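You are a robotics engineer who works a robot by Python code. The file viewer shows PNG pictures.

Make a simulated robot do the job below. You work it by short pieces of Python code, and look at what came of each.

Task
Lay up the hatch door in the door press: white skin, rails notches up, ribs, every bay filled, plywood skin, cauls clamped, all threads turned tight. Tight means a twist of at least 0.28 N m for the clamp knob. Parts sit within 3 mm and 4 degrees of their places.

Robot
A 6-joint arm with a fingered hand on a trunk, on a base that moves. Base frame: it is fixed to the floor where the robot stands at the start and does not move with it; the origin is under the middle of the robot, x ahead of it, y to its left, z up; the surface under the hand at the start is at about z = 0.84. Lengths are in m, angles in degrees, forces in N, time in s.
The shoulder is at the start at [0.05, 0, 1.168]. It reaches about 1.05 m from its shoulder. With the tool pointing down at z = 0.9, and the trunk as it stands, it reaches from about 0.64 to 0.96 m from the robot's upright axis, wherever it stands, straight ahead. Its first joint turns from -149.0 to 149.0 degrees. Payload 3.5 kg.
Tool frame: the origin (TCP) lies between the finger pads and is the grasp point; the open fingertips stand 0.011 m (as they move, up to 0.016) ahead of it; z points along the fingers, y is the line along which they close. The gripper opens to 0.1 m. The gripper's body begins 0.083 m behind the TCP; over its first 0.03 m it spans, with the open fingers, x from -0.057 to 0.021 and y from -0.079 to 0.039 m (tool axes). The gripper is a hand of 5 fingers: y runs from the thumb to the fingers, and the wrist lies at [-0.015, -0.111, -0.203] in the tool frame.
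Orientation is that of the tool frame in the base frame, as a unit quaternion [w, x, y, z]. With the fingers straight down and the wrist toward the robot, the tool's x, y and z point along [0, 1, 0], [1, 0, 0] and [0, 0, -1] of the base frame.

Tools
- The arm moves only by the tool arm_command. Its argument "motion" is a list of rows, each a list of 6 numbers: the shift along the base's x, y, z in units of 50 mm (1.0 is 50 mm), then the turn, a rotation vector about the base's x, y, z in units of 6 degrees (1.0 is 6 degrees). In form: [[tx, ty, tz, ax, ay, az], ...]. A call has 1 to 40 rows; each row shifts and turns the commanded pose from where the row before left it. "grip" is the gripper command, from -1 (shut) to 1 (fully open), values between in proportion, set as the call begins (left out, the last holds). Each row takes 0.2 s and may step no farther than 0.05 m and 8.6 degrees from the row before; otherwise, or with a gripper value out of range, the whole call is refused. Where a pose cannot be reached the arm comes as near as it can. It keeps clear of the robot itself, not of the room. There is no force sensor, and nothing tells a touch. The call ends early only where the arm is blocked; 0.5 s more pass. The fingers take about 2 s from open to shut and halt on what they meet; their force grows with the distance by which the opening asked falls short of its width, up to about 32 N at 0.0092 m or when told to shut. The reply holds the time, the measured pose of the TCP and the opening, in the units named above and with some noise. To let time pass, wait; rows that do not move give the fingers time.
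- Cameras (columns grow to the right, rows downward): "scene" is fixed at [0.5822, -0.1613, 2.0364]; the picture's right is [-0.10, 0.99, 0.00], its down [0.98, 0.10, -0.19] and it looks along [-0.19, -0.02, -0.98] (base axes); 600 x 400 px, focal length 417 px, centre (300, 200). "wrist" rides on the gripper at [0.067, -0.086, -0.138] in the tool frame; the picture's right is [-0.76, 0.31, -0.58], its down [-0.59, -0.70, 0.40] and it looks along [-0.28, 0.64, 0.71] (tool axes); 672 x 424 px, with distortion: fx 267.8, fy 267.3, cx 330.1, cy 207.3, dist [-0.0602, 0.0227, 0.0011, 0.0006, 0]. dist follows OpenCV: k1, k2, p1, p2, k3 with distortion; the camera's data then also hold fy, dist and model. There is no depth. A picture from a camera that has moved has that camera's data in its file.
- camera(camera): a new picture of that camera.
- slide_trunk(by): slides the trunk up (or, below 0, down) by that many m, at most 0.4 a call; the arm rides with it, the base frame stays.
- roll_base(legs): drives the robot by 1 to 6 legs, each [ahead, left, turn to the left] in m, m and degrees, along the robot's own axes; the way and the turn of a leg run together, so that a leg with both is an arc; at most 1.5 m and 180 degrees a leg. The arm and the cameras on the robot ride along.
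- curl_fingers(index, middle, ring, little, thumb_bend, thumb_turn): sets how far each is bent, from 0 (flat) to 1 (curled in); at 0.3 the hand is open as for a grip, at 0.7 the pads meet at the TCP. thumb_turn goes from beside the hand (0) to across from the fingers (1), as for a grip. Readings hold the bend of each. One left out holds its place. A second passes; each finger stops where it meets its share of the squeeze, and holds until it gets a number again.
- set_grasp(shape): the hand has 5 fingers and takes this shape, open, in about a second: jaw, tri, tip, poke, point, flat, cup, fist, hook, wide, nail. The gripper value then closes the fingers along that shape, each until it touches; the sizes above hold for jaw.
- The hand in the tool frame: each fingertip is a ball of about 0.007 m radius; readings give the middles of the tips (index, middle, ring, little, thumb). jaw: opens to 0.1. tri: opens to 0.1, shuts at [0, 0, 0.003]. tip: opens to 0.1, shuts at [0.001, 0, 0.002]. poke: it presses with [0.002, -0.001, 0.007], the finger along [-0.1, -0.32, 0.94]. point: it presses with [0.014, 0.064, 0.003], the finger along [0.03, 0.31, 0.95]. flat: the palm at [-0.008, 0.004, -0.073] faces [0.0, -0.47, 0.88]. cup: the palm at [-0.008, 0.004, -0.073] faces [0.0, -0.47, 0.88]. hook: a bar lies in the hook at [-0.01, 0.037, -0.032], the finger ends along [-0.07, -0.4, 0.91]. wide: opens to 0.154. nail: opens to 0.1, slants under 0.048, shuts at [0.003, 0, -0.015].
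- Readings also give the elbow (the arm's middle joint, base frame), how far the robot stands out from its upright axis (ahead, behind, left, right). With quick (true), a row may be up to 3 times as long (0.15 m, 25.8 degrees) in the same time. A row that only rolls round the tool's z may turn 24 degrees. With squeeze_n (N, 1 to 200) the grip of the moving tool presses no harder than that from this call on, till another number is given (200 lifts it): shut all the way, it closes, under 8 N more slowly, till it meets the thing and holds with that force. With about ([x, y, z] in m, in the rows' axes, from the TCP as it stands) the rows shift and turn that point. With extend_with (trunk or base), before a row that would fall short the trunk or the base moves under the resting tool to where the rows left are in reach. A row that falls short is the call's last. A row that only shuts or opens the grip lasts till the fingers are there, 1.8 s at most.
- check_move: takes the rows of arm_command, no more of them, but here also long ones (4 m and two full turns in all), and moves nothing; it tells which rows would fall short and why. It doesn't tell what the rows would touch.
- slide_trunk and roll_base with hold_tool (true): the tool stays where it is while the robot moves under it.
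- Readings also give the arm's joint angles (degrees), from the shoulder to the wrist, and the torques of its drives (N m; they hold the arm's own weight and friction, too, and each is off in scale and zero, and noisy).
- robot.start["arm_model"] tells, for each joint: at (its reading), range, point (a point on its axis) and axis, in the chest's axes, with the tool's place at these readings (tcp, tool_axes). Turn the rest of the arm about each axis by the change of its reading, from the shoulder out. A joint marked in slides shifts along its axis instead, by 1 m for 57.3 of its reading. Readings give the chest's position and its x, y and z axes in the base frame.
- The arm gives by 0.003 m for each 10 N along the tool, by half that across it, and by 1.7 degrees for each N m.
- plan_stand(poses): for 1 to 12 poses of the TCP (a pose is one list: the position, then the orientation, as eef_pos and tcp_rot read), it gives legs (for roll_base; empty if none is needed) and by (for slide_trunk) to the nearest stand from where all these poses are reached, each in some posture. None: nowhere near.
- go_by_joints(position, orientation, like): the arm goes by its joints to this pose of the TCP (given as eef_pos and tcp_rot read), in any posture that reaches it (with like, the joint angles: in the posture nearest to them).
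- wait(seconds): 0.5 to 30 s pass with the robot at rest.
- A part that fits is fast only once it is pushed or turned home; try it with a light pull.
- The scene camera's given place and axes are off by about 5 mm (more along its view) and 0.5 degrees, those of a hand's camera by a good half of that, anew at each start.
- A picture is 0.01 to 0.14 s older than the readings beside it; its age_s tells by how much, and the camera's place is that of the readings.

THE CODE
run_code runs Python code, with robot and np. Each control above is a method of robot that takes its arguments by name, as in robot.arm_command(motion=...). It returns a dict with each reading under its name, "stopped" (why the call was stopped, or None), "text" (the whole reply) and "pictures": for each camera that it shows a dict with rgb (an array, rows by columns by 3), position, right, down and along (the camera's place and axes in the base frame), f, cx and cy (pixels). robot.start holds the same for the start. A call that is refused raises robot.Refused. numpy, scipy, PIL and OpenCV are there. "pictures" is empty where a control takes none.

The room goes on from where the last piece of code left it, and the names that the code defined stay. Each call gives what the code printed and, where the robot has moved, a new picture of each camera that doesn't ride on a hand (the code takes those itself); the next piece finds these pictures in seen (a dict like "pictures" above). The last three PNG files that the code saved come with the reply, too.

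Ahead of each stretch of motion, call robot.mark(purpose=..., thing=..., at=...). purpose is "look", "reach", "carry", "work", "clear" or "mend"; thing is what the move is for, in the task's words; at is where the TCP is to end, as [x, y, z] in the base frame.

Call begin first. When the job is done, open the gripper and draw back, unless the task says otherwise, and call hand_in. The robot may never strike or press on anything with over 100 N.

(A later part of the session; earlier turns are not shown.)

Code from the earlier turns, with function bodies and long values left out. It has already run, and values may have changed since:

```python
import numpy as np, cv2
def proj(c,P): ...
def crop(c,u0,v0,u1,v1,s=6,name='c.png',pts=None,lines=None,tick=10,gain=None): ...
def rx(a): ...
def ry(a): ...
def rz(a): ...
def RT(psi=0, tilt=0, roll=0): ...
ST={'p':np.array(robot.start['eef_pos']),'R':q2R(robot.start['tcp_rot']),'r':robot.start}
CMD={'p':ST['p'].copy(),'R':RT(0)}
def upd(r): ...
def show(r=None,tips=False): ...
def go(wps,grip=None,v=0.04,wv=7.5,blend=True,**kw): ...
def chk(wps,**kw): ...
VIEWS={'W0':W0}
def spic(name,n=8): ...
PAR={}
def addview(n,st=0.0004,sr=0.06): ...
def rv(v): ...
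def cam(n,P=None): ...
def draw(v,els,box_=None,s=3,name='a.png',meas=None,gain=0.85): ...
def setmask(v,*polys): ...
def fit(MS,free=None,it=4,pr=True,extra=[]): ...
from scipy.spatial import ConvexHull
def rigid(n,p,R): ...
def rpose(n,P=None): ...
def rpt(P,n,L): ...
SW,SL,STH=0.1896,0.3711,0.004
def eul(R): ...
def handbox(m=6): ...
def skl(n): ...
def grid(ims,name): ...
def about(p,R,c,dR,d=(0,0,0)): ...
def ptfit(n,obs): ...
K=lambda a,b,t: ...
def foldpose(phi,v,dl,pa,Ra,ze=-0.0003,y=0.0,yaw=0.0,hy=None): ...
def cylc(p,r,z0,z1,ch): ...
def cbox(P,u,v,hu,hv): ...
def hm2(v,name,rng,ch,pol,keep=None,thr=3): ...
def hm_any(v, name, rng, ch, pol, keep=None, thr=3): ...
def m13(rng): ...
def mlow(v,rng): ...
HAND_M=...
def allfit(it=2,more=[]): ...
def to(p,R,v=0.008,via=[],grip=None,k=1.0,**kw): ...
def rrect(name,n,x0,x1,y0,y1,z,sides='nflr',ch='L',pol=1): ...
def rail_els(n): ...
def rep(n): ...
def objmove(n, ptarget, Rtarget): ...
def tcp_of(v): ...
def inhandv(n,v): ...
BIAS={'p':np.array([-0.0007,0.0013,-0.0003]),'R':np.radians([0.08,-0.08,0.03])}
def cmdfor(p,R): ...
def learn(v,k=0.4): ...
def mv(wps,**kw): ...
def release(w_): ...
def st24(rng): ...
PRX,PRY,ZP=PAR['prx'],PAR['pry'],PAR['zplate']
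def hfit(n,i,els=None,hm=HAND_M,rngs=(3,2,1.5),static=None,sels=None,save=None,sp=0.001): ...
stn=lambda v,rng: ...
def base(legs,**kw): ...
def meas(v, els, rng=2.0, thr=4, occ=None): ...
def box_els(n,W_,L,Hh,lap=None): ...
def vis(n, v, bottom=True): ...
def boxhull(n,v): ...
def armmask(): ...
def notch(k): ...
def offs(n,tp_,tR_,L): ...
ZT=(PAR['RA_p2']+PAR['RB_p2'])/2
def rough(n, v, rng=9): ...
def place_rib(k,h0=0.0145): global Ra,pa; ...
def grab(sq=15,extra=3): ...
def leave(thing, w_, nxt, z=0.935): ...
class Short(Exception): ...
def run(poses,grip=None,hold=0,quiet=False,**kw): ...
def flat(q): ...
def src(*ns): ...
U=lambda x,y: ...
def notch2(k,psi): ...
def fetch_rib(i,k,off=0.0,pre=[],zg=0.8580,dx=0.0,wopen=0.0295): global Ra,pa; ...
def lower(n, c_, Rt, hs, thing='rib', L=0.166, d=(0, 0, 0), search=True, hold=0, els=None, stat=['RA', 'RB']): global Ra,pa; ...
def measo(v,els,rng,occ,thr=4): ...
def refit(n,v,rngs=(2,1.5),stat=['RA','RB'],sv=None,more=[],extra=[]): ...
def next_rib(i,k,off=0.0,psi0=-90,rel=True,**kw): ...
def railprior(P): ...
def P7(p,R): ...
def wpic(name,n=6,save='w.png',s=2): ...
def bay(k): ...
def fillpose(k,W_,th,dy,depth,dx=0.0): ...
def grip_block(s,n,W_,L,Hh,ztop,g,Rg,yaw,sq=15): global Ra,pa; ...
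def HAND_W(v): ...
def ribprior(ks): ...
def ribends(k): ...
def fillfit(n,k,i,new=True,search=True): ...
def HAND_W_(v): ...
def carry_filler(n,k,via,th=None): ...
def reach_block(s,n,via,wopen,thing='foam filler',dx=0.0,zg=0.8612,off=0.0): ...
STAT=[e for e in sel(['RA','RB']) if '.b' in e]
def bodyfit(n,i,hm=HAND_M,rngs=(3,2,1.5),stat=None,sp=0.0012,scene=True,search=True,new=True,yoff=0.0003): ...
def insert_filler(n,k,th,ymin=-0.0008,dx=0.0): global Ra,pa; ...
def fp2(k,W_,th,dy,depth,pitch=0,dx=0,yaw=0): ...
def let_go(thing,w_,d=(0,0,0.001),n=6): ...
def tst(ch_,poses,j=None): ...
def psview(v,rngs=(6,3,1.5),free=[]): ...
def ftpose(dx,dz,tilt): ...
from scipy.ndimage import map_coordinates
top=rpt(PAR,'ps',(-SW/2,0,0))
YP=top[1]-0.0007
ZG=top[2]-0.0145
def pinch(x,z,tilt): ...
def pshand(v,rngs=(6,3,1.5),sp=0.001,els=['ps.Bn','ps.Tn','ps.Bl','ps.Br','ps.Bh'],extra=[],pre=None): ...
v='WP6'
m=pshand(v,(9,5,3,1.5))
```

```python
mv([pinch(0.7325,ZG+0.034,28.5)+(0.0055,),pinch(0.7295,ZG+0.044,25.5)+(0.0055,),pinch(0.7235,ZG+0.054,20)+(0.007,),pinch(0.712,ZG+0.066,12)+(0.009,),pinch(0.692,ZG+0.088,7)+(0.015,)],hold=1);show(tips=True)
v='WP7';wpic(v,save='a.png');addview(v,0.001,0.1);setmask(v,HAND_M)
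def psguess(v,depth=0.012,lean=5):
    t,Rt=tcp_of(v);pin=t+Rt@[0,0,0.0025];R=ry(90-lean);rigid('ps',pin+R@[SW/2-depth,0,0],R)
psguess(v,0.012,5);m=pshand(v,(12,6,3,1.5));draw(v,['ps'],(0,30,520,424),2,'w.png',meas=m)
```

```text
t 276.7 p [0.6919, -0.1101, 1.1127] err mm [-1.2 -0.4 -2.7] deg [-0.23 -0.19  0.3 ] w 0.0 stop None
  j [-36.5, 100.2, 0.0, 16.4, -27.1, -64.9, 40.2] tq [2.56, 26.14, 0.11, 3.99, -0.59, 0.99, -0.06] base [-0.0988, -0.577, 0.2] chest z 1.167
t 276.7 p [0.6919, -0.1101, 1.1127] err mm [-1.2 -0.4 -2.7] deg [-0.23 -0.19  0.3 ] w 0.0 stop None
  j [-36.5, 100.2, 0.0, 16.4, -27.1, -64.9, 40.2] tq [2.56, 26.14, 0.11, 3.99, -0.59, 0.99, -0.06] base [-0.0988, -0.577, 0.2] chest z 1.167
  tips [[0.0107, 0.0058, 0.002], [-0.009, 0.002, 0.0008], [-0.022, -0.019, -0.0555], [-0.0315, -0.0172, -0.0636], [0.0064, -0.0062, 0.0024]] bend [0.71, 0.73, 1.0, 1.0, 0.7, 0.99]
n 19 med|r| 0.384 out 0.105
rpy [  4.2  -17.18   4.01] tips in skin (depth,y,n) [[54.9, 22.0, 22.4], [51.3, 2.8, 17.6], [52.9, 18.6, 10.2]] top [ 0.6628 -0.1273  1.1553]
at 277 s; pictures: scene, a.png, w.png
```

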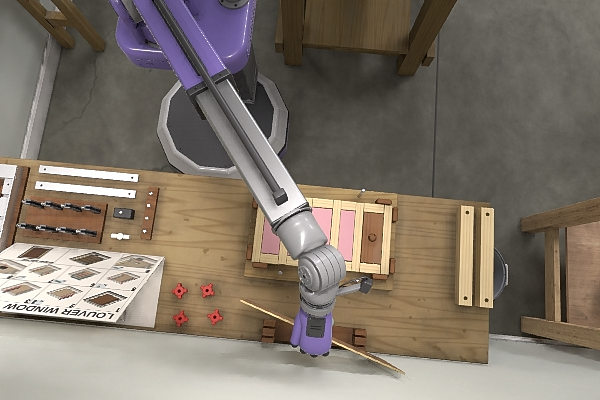

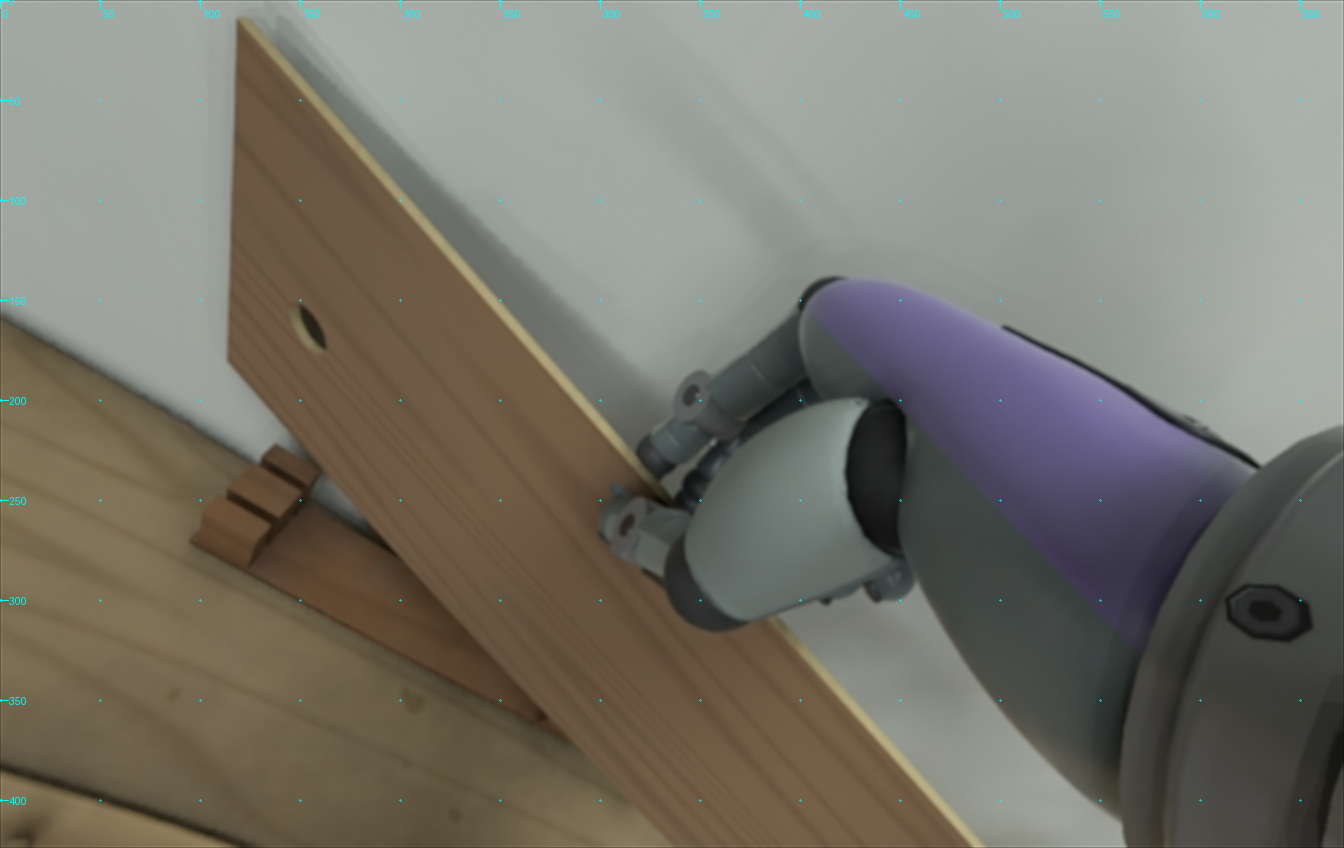

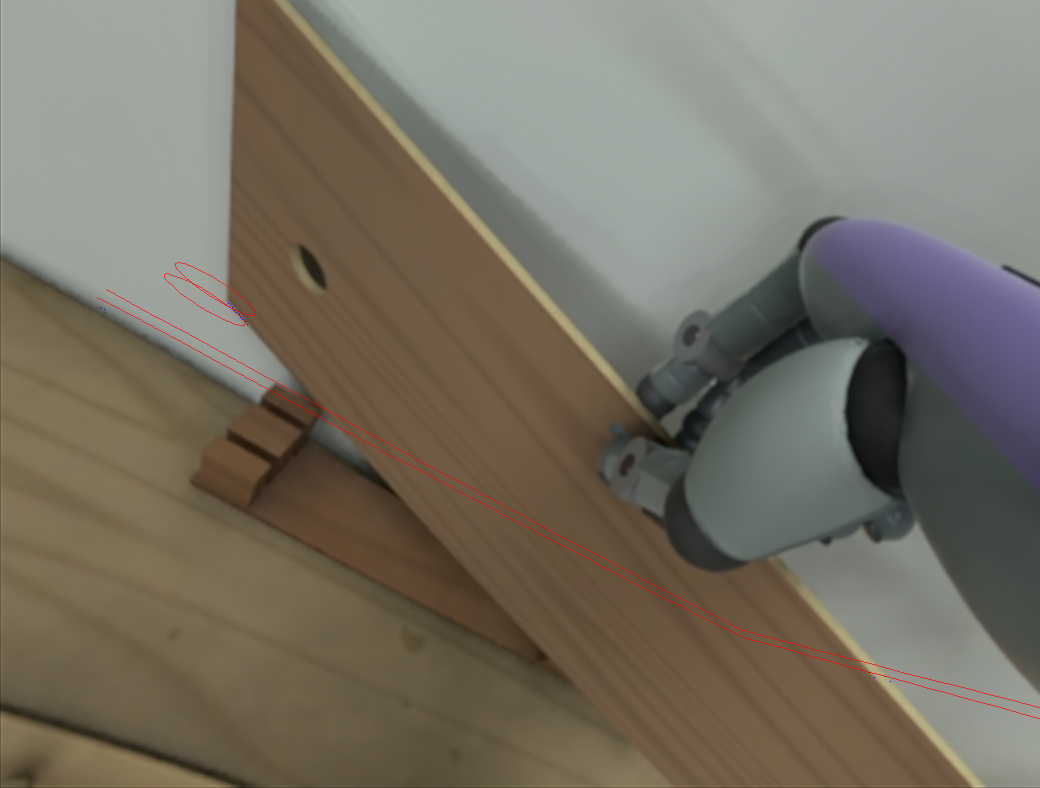

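```python
v='WP7';spic('SP7');setmask('SP7',*armmask())
psguess(v,0.012,0);p,R=rpose('ps');rigid('ps',p,rz(-18)@R)
a,b=SW/2,SL/2;t_=-STH/2
ptfit('ps',[(v,(-a,b,t_),(118.5,9.5)),(v,(a,b,t_),(114,179.5)),(v,(0,0.1362,t_),(155,164.5)),('SP7',(-a,b,0),(405,373)),('SP7',(-a,-b,0),(240.5,300.5))])
def psfit(v,sv=None,rngs=(4,2.5,1.5),els=['ps.Bn','ps.Tn','ps.Bl','ps.Br','ps.Bf','ps.Bh'],sels=['ps.Tn'],free=[],more=[]):
    for rng in rngs:
        m=meas(v,[e for e in els if rng<3 or e!='ps.Tn'],rng)+more
        fit(m,['ps_*']+free,pr=rng==rngs[-1])
    p,R=rpose('ps');t,Rt=tcp_of(v);T=t+np.array(VIEWS[v]['rd']['fingertips'])[[0,1,4]]@Rt.T
    print('rpy',eul(R@ry(-90)),'tips in skin (depth,y,n)',np.round(((T-p)@R+[SW/2,0,0])*1e3,1).tolist())
    print('corners top l/r, bottom l/r',[np.round(rpt(PAR,'ps',(x,y,0))*1e3,1).tolist() for x in(-SW/2,SW/2) for y in(SL/2,-SL/2)]);return m
m=psfit(v);draw(v,['ps'],(0,0,520,424),2,'w.png',meas=m);crop(VIEWS[v],280,200,400,320,s=8,name='a.png',gain=0.7)
crop(VIEWS['SP7'],225,285,425,385,s=6,name='s.png',lines=skl('ps'))
print(ST['r']['fingertips'],ST['r']['bend'])
```

```text
pt res [-0.1  0.1  0.4  0.3 -0.8 -0.8 -1.   0.3 -0.7 -0.2]
n 242 med|r| 0.181 out 0.004
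rpy [ -0.85  -3.32 -17.57] tips in skin (depth,y,n) [[12.1, 6.9, 2.7], [11.8, -13.1, 4.9], [13.5, -0.8, -7.4]]
corners top l/r, bottom l/r [[748.8, 72.6, 1120.4], [636.5, -281.0, 1125.9], [758.5, 66.6, 931.1], [646.1, -287.0, 936.6]]
[[0.0107, 0.0058, 0.002], [-0.009, 0.002, 0.0008], [-0.022, -0.019, -0.0555], [-0.0315, -0.0172, -0.0636], [0.0064, -0.0062, 0.0024]] [0.71, 0.73, 1.0, 1.0, 0.7, 0.99]
at 277 s; pictures: w.png, a.png, s.png
```

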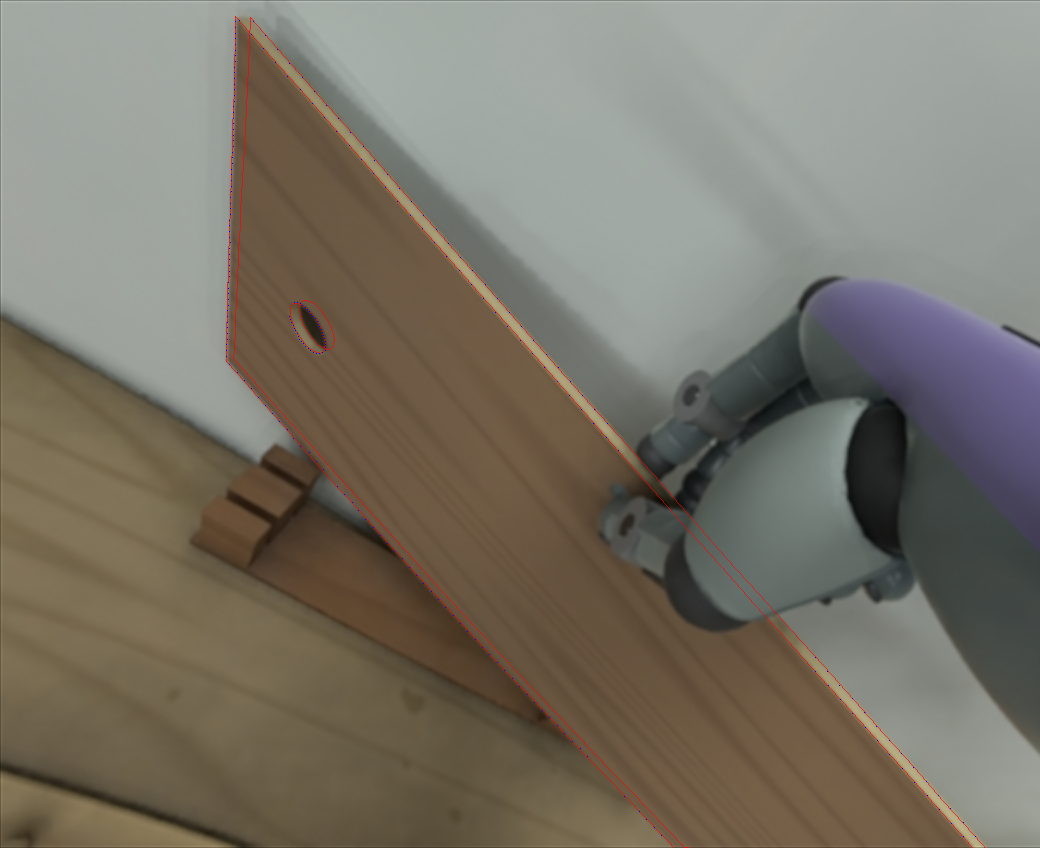

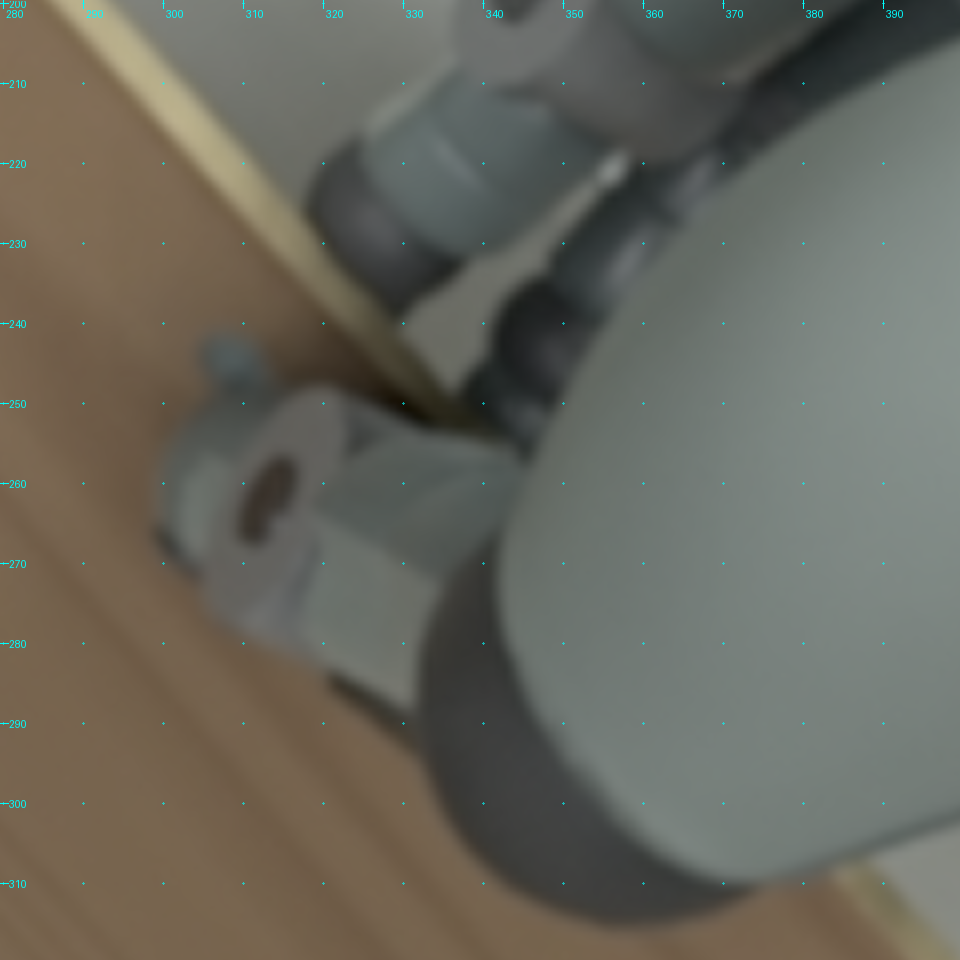

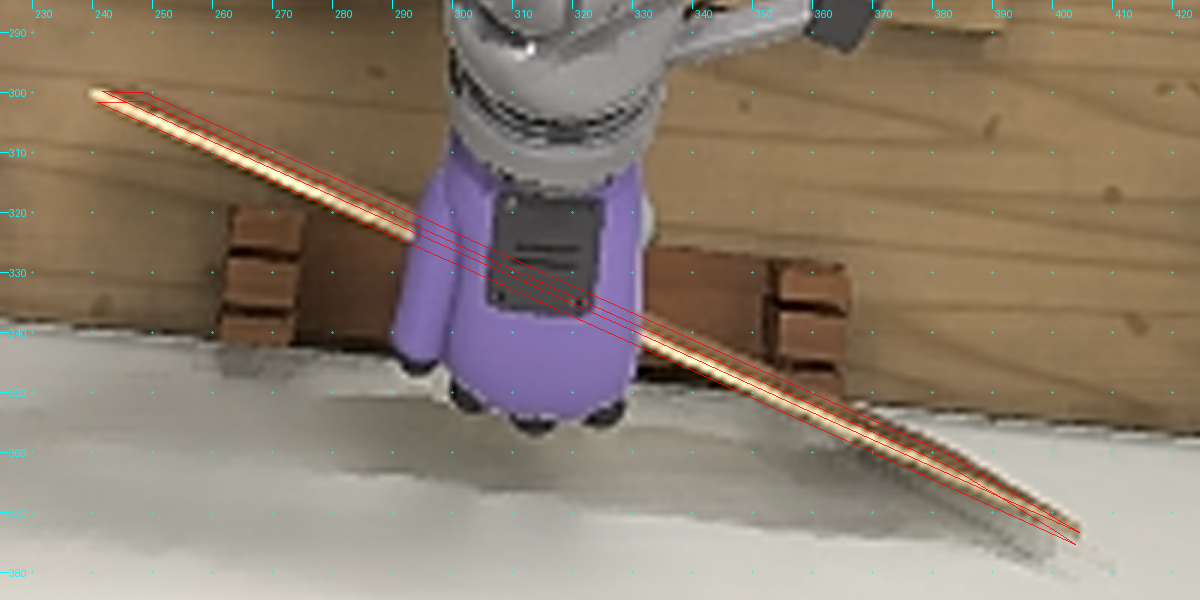

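```python
robot.mark(purpose='mend',thing='plywood skin',at=[float(x) for x in ST['p']])
r=robot.arm_command(motion=[[0.]*6]*4,squeeze_n=14);upd(r);show(tips=True)
v='WP8';wpic(v,save=None);addview(v,0.001,0.1);setmask(v,HAND_M);spic('SP8')
draw(v,['ps'],(0,0,520,424),2,'w.png')
```

```text
t 277.9 p [0.6922, -0.11, 1.1125] err mm [-0.9 -0.3 -2.9] deg [-0.23 -0.19  0.3 ] w 0.002 stop None
  j [-36.5, 100.2, 0.0, 16.4, -27.0, -64.9, 40.2] tq [2.26, 25.71, -0.08, 3.67, -0.7, 1.06, 0.04] base [-0.0988, -0.577, 0.2] chest z 1.1671
  tips [[0.0069, 0.0079, 0.003], [-0.0102, 0.0061, 0.0031], [-0.022, -0.019, -0.0555], [-0.0315, -0.0172, -0.0636], [0.0019, -0.0062, 0.002]] bend [0.69, 0.71, 1.0, 1.0, 0.7, 1.0]
at 278 s; pictures: scene, w.png
```

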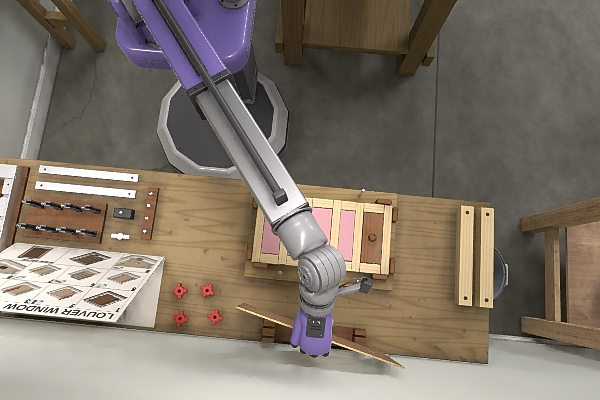

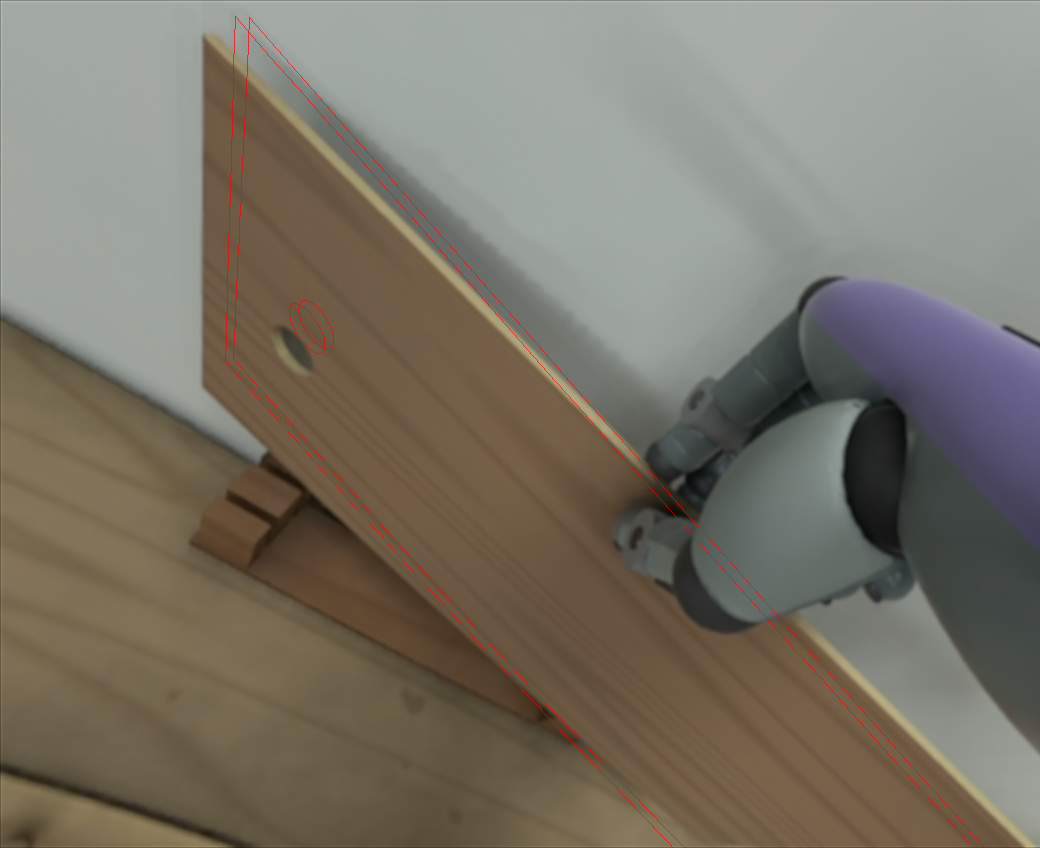

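```python
v='WP8';wpic(v,save=None);spic('SP8')
ptfit('ps',[(v,(-a,b,t_),(101.5,17)),(v,(a,b,t_),(101.5,192.5)),(v,(0,0.1362,t_),(146.5,175.5)),('SP8',(-a,b,0),(404,367)),('SP8',(-a,-b,0),(237,307))])
m=psfit(v,rngs=(8,4,2.5,1.5));draw(v,['ps'],(0,0,520,424),2,'w.png',meas=m)
crop(VIEWS['SP8'],225,285,425,385,s=6,name='s.png',lines=skl('ps'))
```

```text
pt res [-0.1  0.3  0.3  0.4 -0.7 -1.  -0.1  0.3 -1.4 -0.4]
n 250 med|r| 0.179 out 0.004
rpy [ -1.84  -1.6  -13.32] tips in skin (depth,y,n) [[12.6, 7.2, 4.2], [13.5, -9.8, 6.4], [13.2, -0.9, -8.4]]
corners top l/r, bottom l/r [[737.4, 72.3, 1117.0], [651.6, -288.6, 1128.9], [741.1, 65.2, 927.5], [655.4, -295.7, 939.4]]
at 278 s; pictures: w.png, s.png
```

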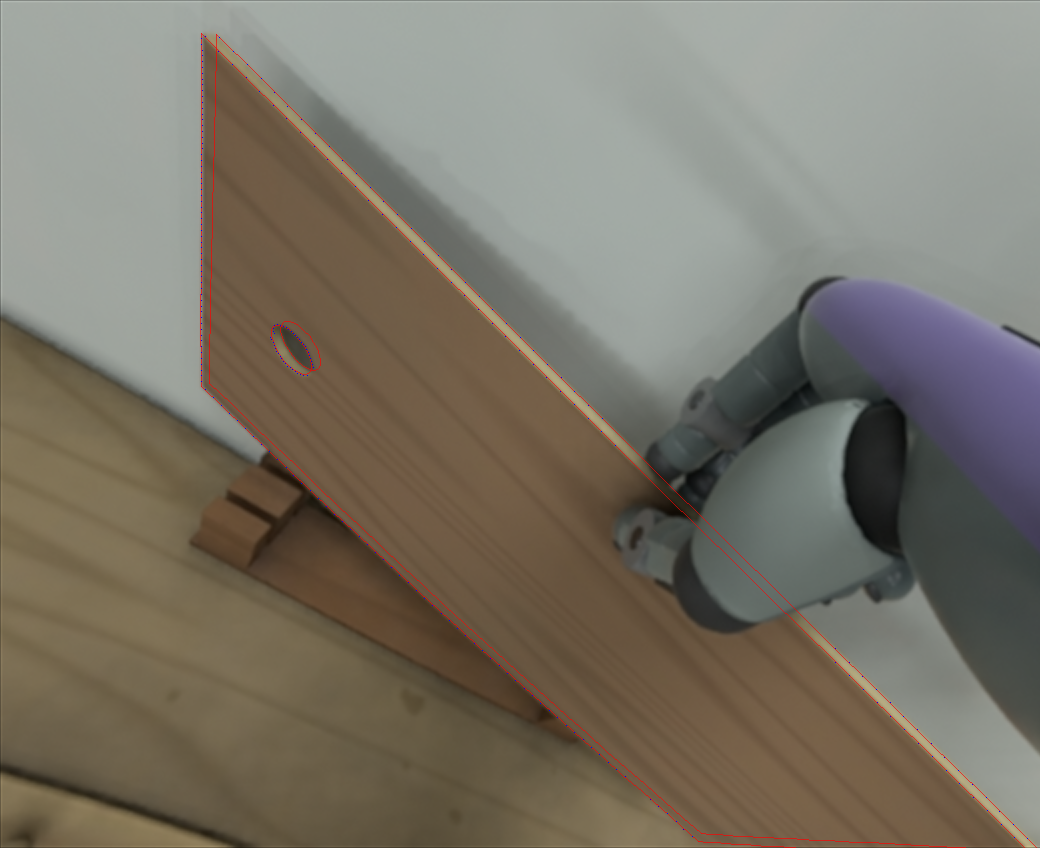

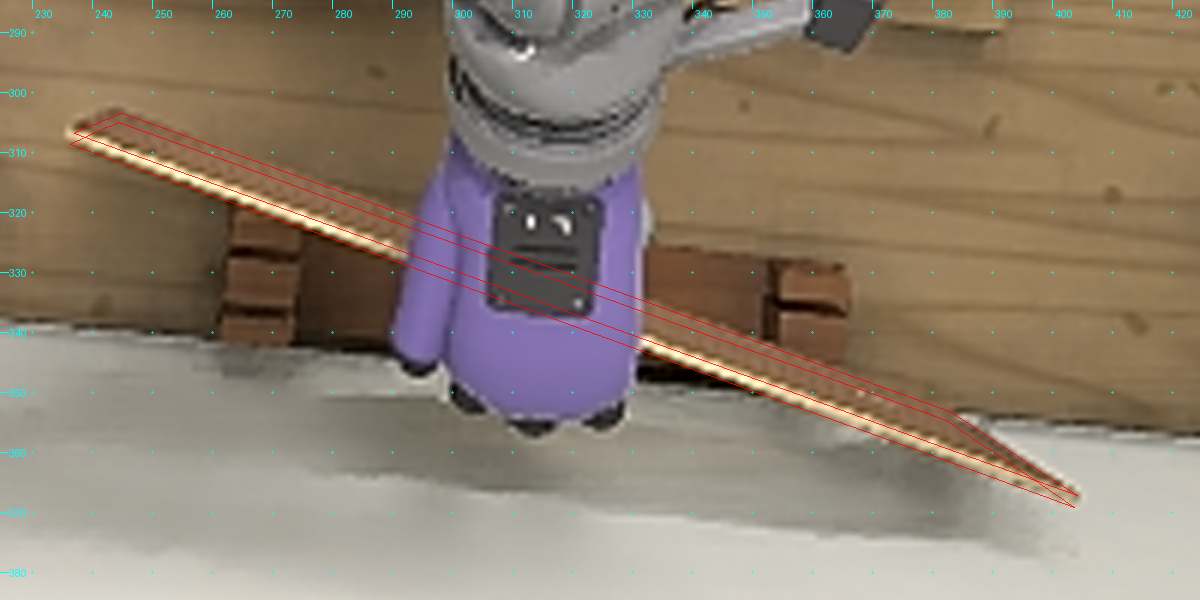

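```python
def skpose(lean,v_,z,y=0.0,yaw=0.05,roll=0.0):
    # plate with its lower front corner line at press v_, height z over the frame
    R=rz(yaw)@rx(roll)@ry(90-lean);e=np.array([PRX+v_,PRY+y,ZT+z]);return e-R@np.array([SW/2,0,-STH/2]),R
def hinge(pose,extra,n='ps',v=None):
    # command that takes the plate to pose, with the hand tilted by extra about the pinch line
    p,R=objmove(n,*pose);pin=p+R@[0,0,0.0025];return about(p,R,pin,rv(pose[1][:,1]*np.radians(-extra)))
BIAS['p']=tcp_of('WP8')[0]-CMD['p'];print(BIAS['p'])
h1=hinge(skpose(2,0.238,0.072),1);h2=hinge(skpose(3,0.15,0.078),4);h3=hinge(skpose(4.5,0.090,0.068),8);h4=hinge(skpose(5,0.082,0.016),10)
w=[h1+(0.018,),h2+(0.028,),h3+(0.024,),h4+(0.014,)];chk(w,wv=5)
robot.mark(purpose='carry',thing='plywood skin',at=[float(x) for x in h4[0]])
pa,Ra=inhandv('ps','WP8')
go(w,wv=5,hold=3);show(tips=True)
v='WP9';wpic(v,save='a.png');addview(v,0.0015,0.1);setmask(v,HAND_M);spic('SP9');setmask('SP9',*armmask())
t,R=tcp_of(v);rigid('ps',*about(t+R@pa,R@Ra,t+R@[0,0,0.0025],ry(10)));draw(v,['ps','RA','RB'],(0,0,672,424),2,'w.png')
```

```text
[-0.00087845  0.00021468 -0.00311193]
13 every row is in reach
fingertips at the last pose, as now bent (base frame): [[0.522, -0.1, 1.082], [0.525, -0.117, 1.081], [0.485, -0.139, 1.126], [0.486, -0.148, 1.135], [0.511, -0.109, 1.077]]
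t 281.3 p [0.5143, -0.108, 1.0815] err mm [-2.7  0.9 -1.2] deg [-0.32 -0.01 -0.04] w 0.0021 stop None
  j [-46.1, 96.7, 0.0, 5.6, -37.0, -50.5, 43.6] tq [2.31, 20.71, 0.08, 2.66, -0.72, 1.12, -0.1] base [-0.0988, -0.577, 0.2] chest z 1.1671
t 281.3 p [0.5143, -0.108, 1.0815] err mm [-2.7  0.9 -1.2] deg [-0.32 -0.01 -0.04] w 0.0021 stop None
  j [-46.1, 96.7, 0.0, 5.6, -37.0, -50.5, 43.6] tq [2.31, 20.71, 0.08, 2.66, -0.72, 1.12, -0.1] base [-0.0988, -0.577, 0.2] chest z 1.1671
  tips [[0.008, 0.0084, 0.0029], [-0.0105, 0.0046, 0.0024], [-0.022, -0.019, -0.0555], [-0.0315, -0.0172, -0.0636], [-0.0022, -0.0077, 0.0018]] bend [0.69, 0.71, 1.0, 1.0, 0.7, 1.0]
at 281 s; pictures: scene, a.png, w.png
```

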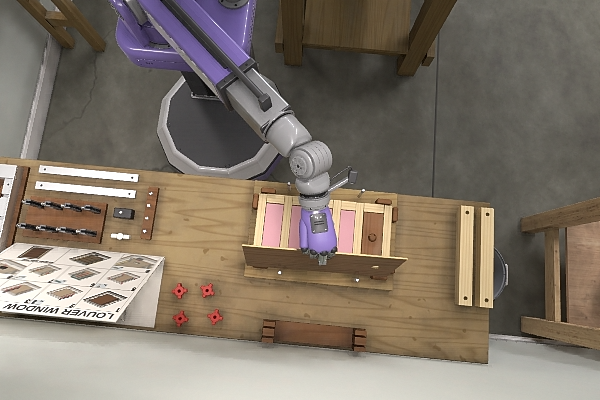

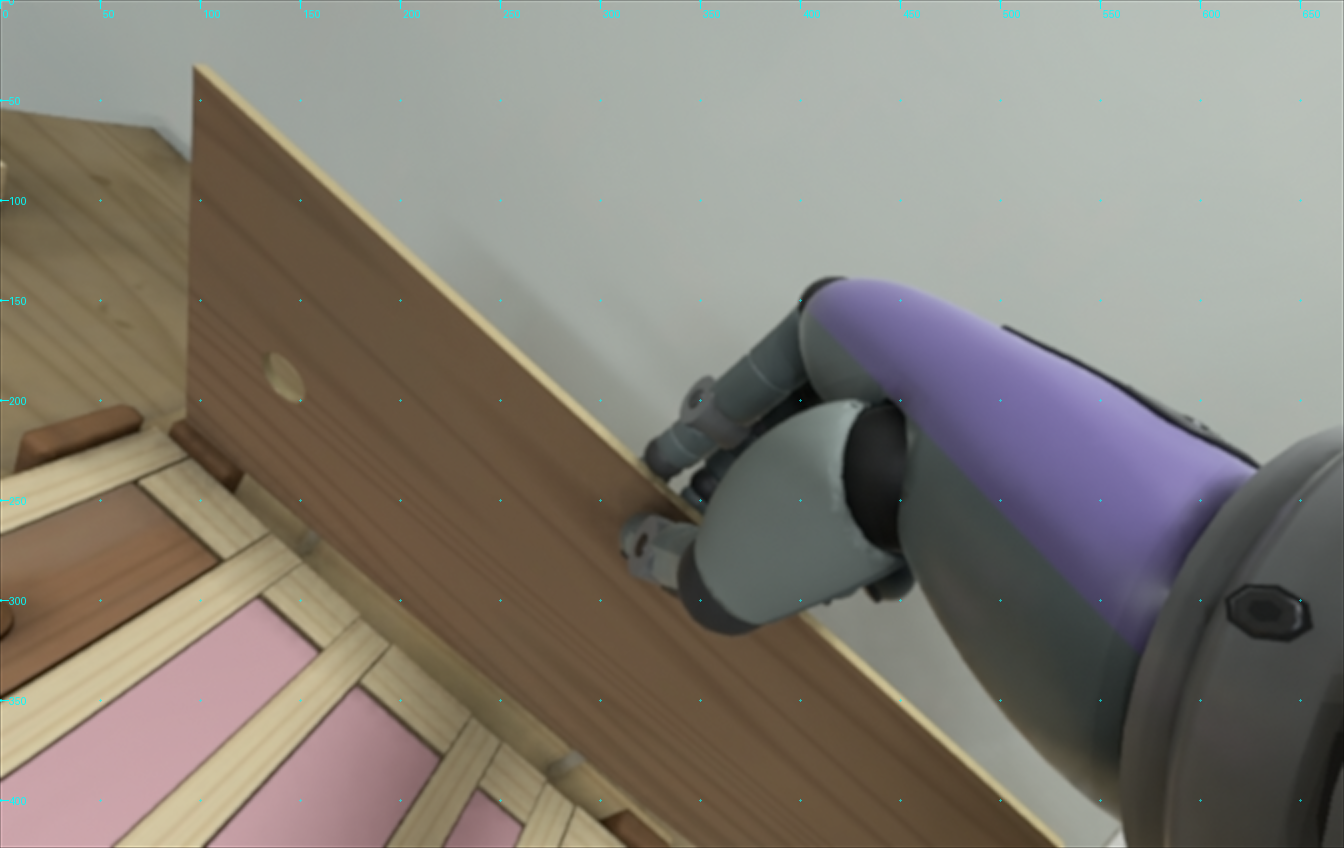

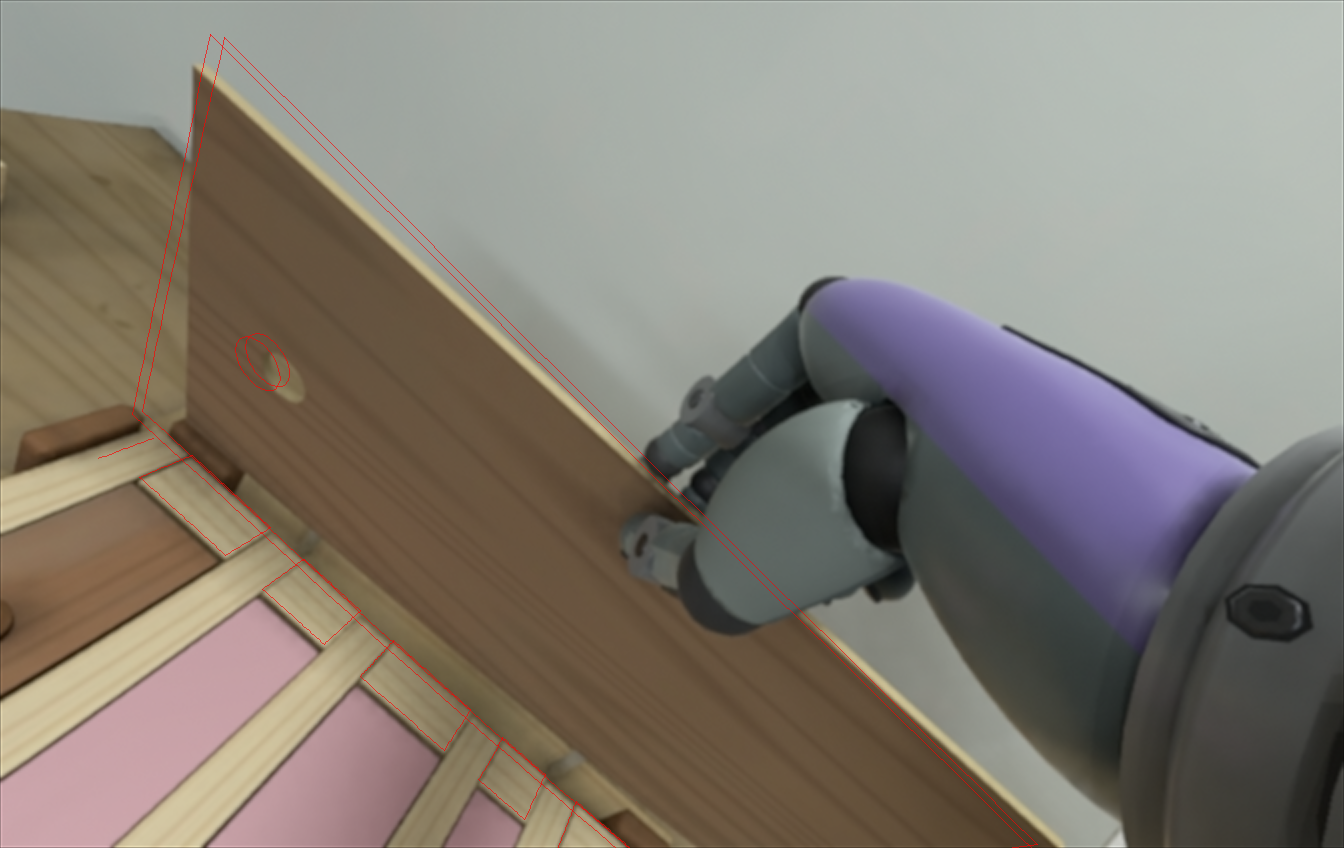

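```python
v='WP9';crop(VIEWS['SP9'],225,225,425,300,s=6,name='s.png')
for rng in(4,2.5,1.5): ms=measo(v,[e for e in STAT if e.startswith('RA')],rng,[]);fit(ms,[v+'_*'],pr=rng<2)
print(np.round([PAR[v+'_t%d'%k]*1e3 for k in range(3)],1))
ptfit('ps',[(v,(-a,b,t_),(96.5,32.5)),(v,(a,b,t_),(93.5,208)),(v,(0,0.1362,t_),(141.5,188.5)),('SP9',(-a,b,0),(407.5,259.5)),('SP9',(-a,-b,0),(241.5,245.5))])
def skrep():
    for nm,L in {'far l':(SW/2,SL/2,-STH/2),'far r':(SW/2,-SL/2,-STH/2),'near l':(-SW/2,SL/2,-STH/2),'near r':(-SW/2,-SL/2,-STH/2),'hole':(0,0.1362,-STH/2)}.items(): print('  ',nm,np.round((rpt(PAR,'ps',L)-[PRX,PRY,ZT])*1000,1),end='')
    print()
m=psfit(v,rngs=(5,2.5,1.5));skrep();draw(v,['ps','RA'],(0,0,560,424),2,'w.png',meas=m)
crop(VIEWS['SP9'],225,225,425,300,s=6,name='a.png',lines=skl('ps'))
```

```text
n 344 med|r| 0.174 out 0.061
[0.6 0.2 0.7]
pt res [ 0.1  0.4 -0.1  0.4 -0.  -1.1 -0.5 -0.8  0.3 -0.1]
n 244 med|r| 0.181 out 0.012
rpy [ -2.45 -11.8    1.33] tips in skin (depth,y,n) [[10.9, 10.5, 4.6], [12.2, -8.3, 4.8], [13.1, -2.8, -9.0]]
corners top l/r, bottom l/r [[512.6, 76.9, 1084.7], [518.0, -293.8, 1100.2], [551.5, 69.7, 899.2], [556.9, -301.1, 914.8]]
   far l [ 99.2 176.9  13.5]   far r [ 104.5 -193.8   29. ]   near l [ 60.2 184.1 198.9]   near r [  65.6 -186.6  214.4]   hole [ 80.4 131.2 108.2]
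at 281 s; pictures: s.png, w.png, a.png
```

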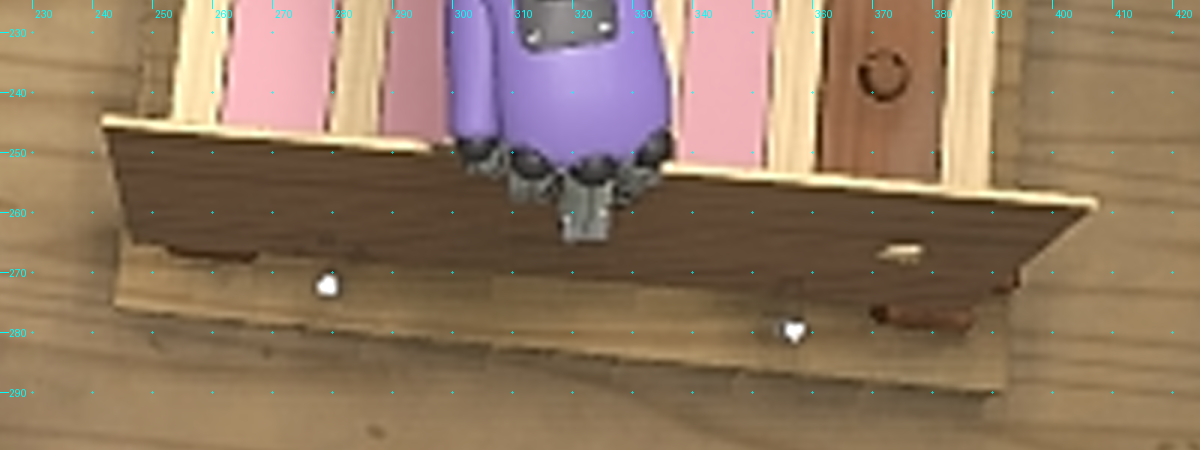

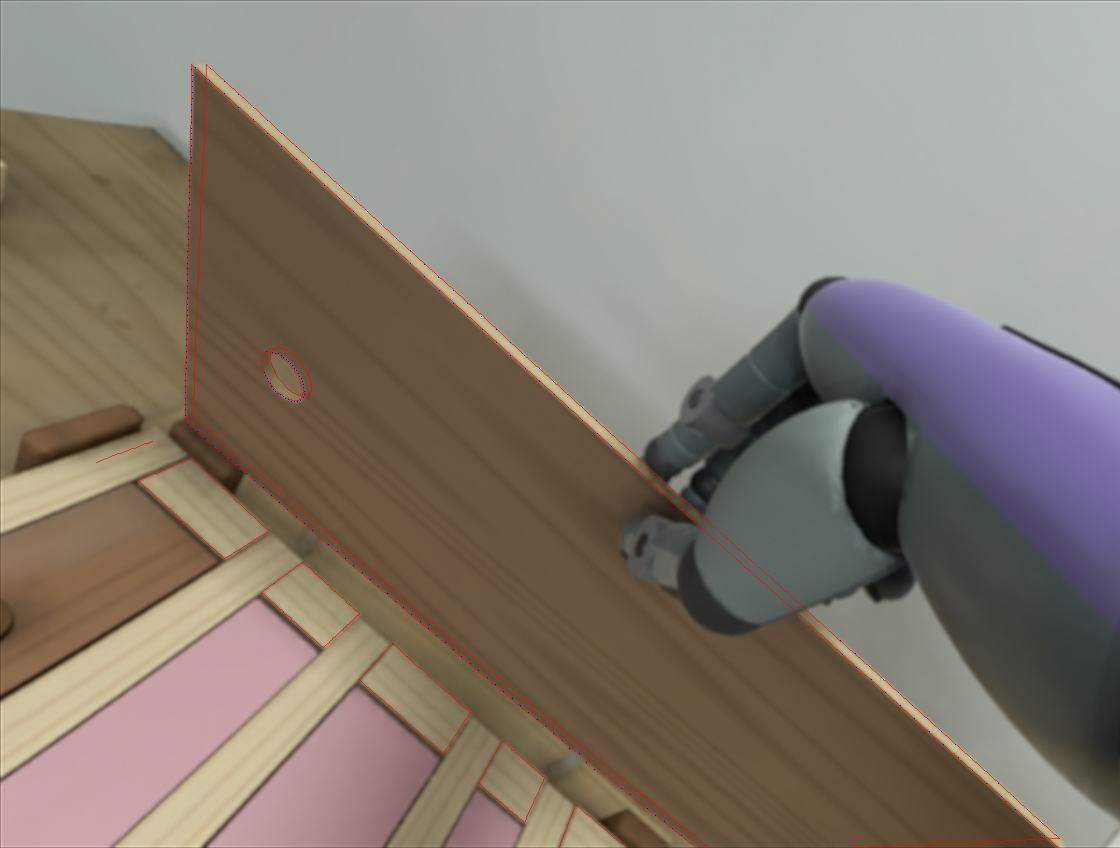

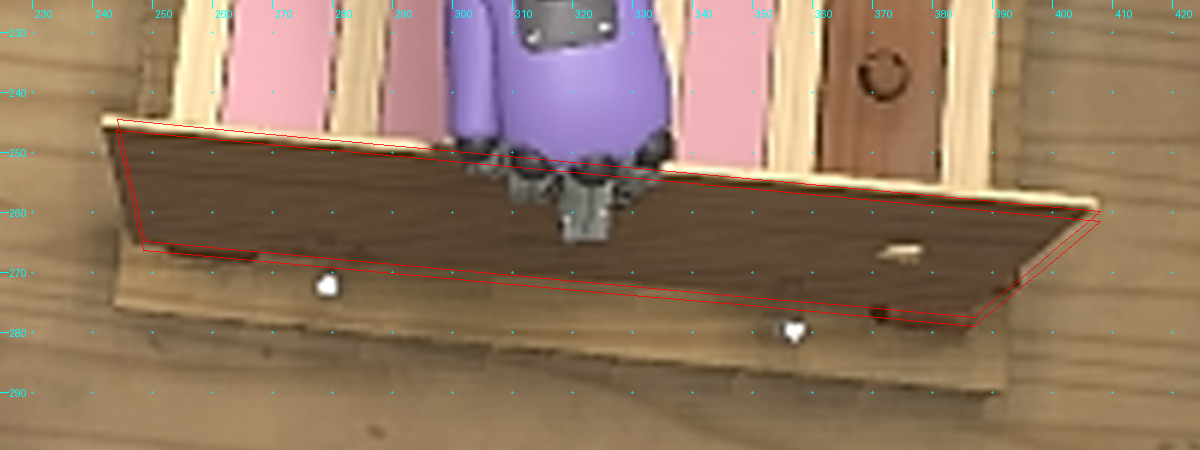

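```python
def psfit2(v,sv,rngs=(4,2.5,1.5),els=['ps.Bn','ps.Tn','ps.Bl','ps.Br','ps.Bf','ps.Bh'],sels=['ps.Tn','ps.Tl','ps.Tr','ps.Tf'],stat=None,ws=1.0,extra=[]):
    stat=[e for e in STAT if e.startswith('RA')] if stat is None else stat
    c=cam(v);Q=rpt(PAR,'ps',[(x*SW/2,y*SL/2,0) for x in np.linspace(-1,1,7) for y in np.linspace(-1,1,15)]);Q=Q[((Q-c['position'])@c['along'])/np.linalg.norm(Q-c['position'],axis=1)>0.45];uv=proj(c,Q);oc=[uv[ConvexHull(uv).vertices]]
    for rng in rngs:
        m=meas(v,[e for e in els if rng<3 or e!='ps.Tn'],rng)+(measo(v,stat,min(rng,2.5),oc) if stat else [])
        m2=meas(sv,sels,min(rng,2.5) if rng>1.6 else 1.0,thr=6)
        for x in m2: x['s']*=0.5/ws
        m+=m2;fit(m,['ps_*',v+'_*'],pr=rng==rngs[-1],extra=extra)
    p,R=rpose('ps');t,Rt=tcp_of(v);T=t+np.array(VIEWS[v]['rd']['fingertips'])[[0,1,4]]@Rt.T
    print('rpy',eul(R@ry(-90)),'tips in skin',np.round(((T-p)@R+[SW/2,0,0])*1e3,1).tolist(),'view',np.round([PAR[v+'_t%d'%k]*1e3 for k in range(3)],1),np.round([np.degrees(PAR[v+'_r%d'%k]) for k in range(3)],2));skrep()
    print(' | '.join('%s %s %d %.2f'%(x['v'][0],x['e'],len(x['r']),np.median(x['r'])) for x in m if x['e'].startswith('ps')))
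    draw(v,['ps']+stat,(0,0,560,424),2,'w.png',meas=m);draw(sv,['ps.Tn','ps.Tl','ps.Tr','ps.Tf'],(225,175,425,300),6,'s.png',meas=m);return m
setmask('SP9',[(296,150),(338,150),(338,268),(296,268)])
ptfit('ps',[(v,(-a,b,t_),(96.5,32.5)),(v,(a,b,t_),(93.5,208)),(v,(0,0.1362,t_),(141.5,188.5)),('SP9',(-a,b,0),(407.5,259)),('SP9',(-a,-b,0),(241.5,245))])
m=psfit2('WP9','SP9',rngs=(2.5,2,1.5))
```

```text
pt res [ 0.   0.3 -0.   0.4 -0.1 -0.9 -0.6 -0.5  0.2 -0.1]
n 711 med|r| 0.165 out 0.034
rpy [ -2.41 -11.79   1.37] tips in skin [[11.0, 10.7, 4.6], [12.3, -8.2, 4.8], [13.2, -2.6, -8.9]] view [0.6 0.2 0.8] [ 0.11 -0.06  0.01]
   far l [ 98.9 176.9  13.7]   far r [ 104.6 -193.9   29. ]   near l [ 60.1 184.  199.2]   near r [  65.7 -186.8  214.5]   hole [ 80.3 131.1 108.5]
W ps.Tn 45 -0.32 | W ps.Bn 45 0.15 | W ps.Bf 55 0.07 | W ps.Bl 59 0.06 | W ps.Bh 38 -0.24 | S ps.Tn 45 -0.03 | S ps.Tf 54 -0.08 | S ps.Tr 11 -0.03 | S ps.Tl 15 0.01
at 281 s; pictures: w.png, s.png
```

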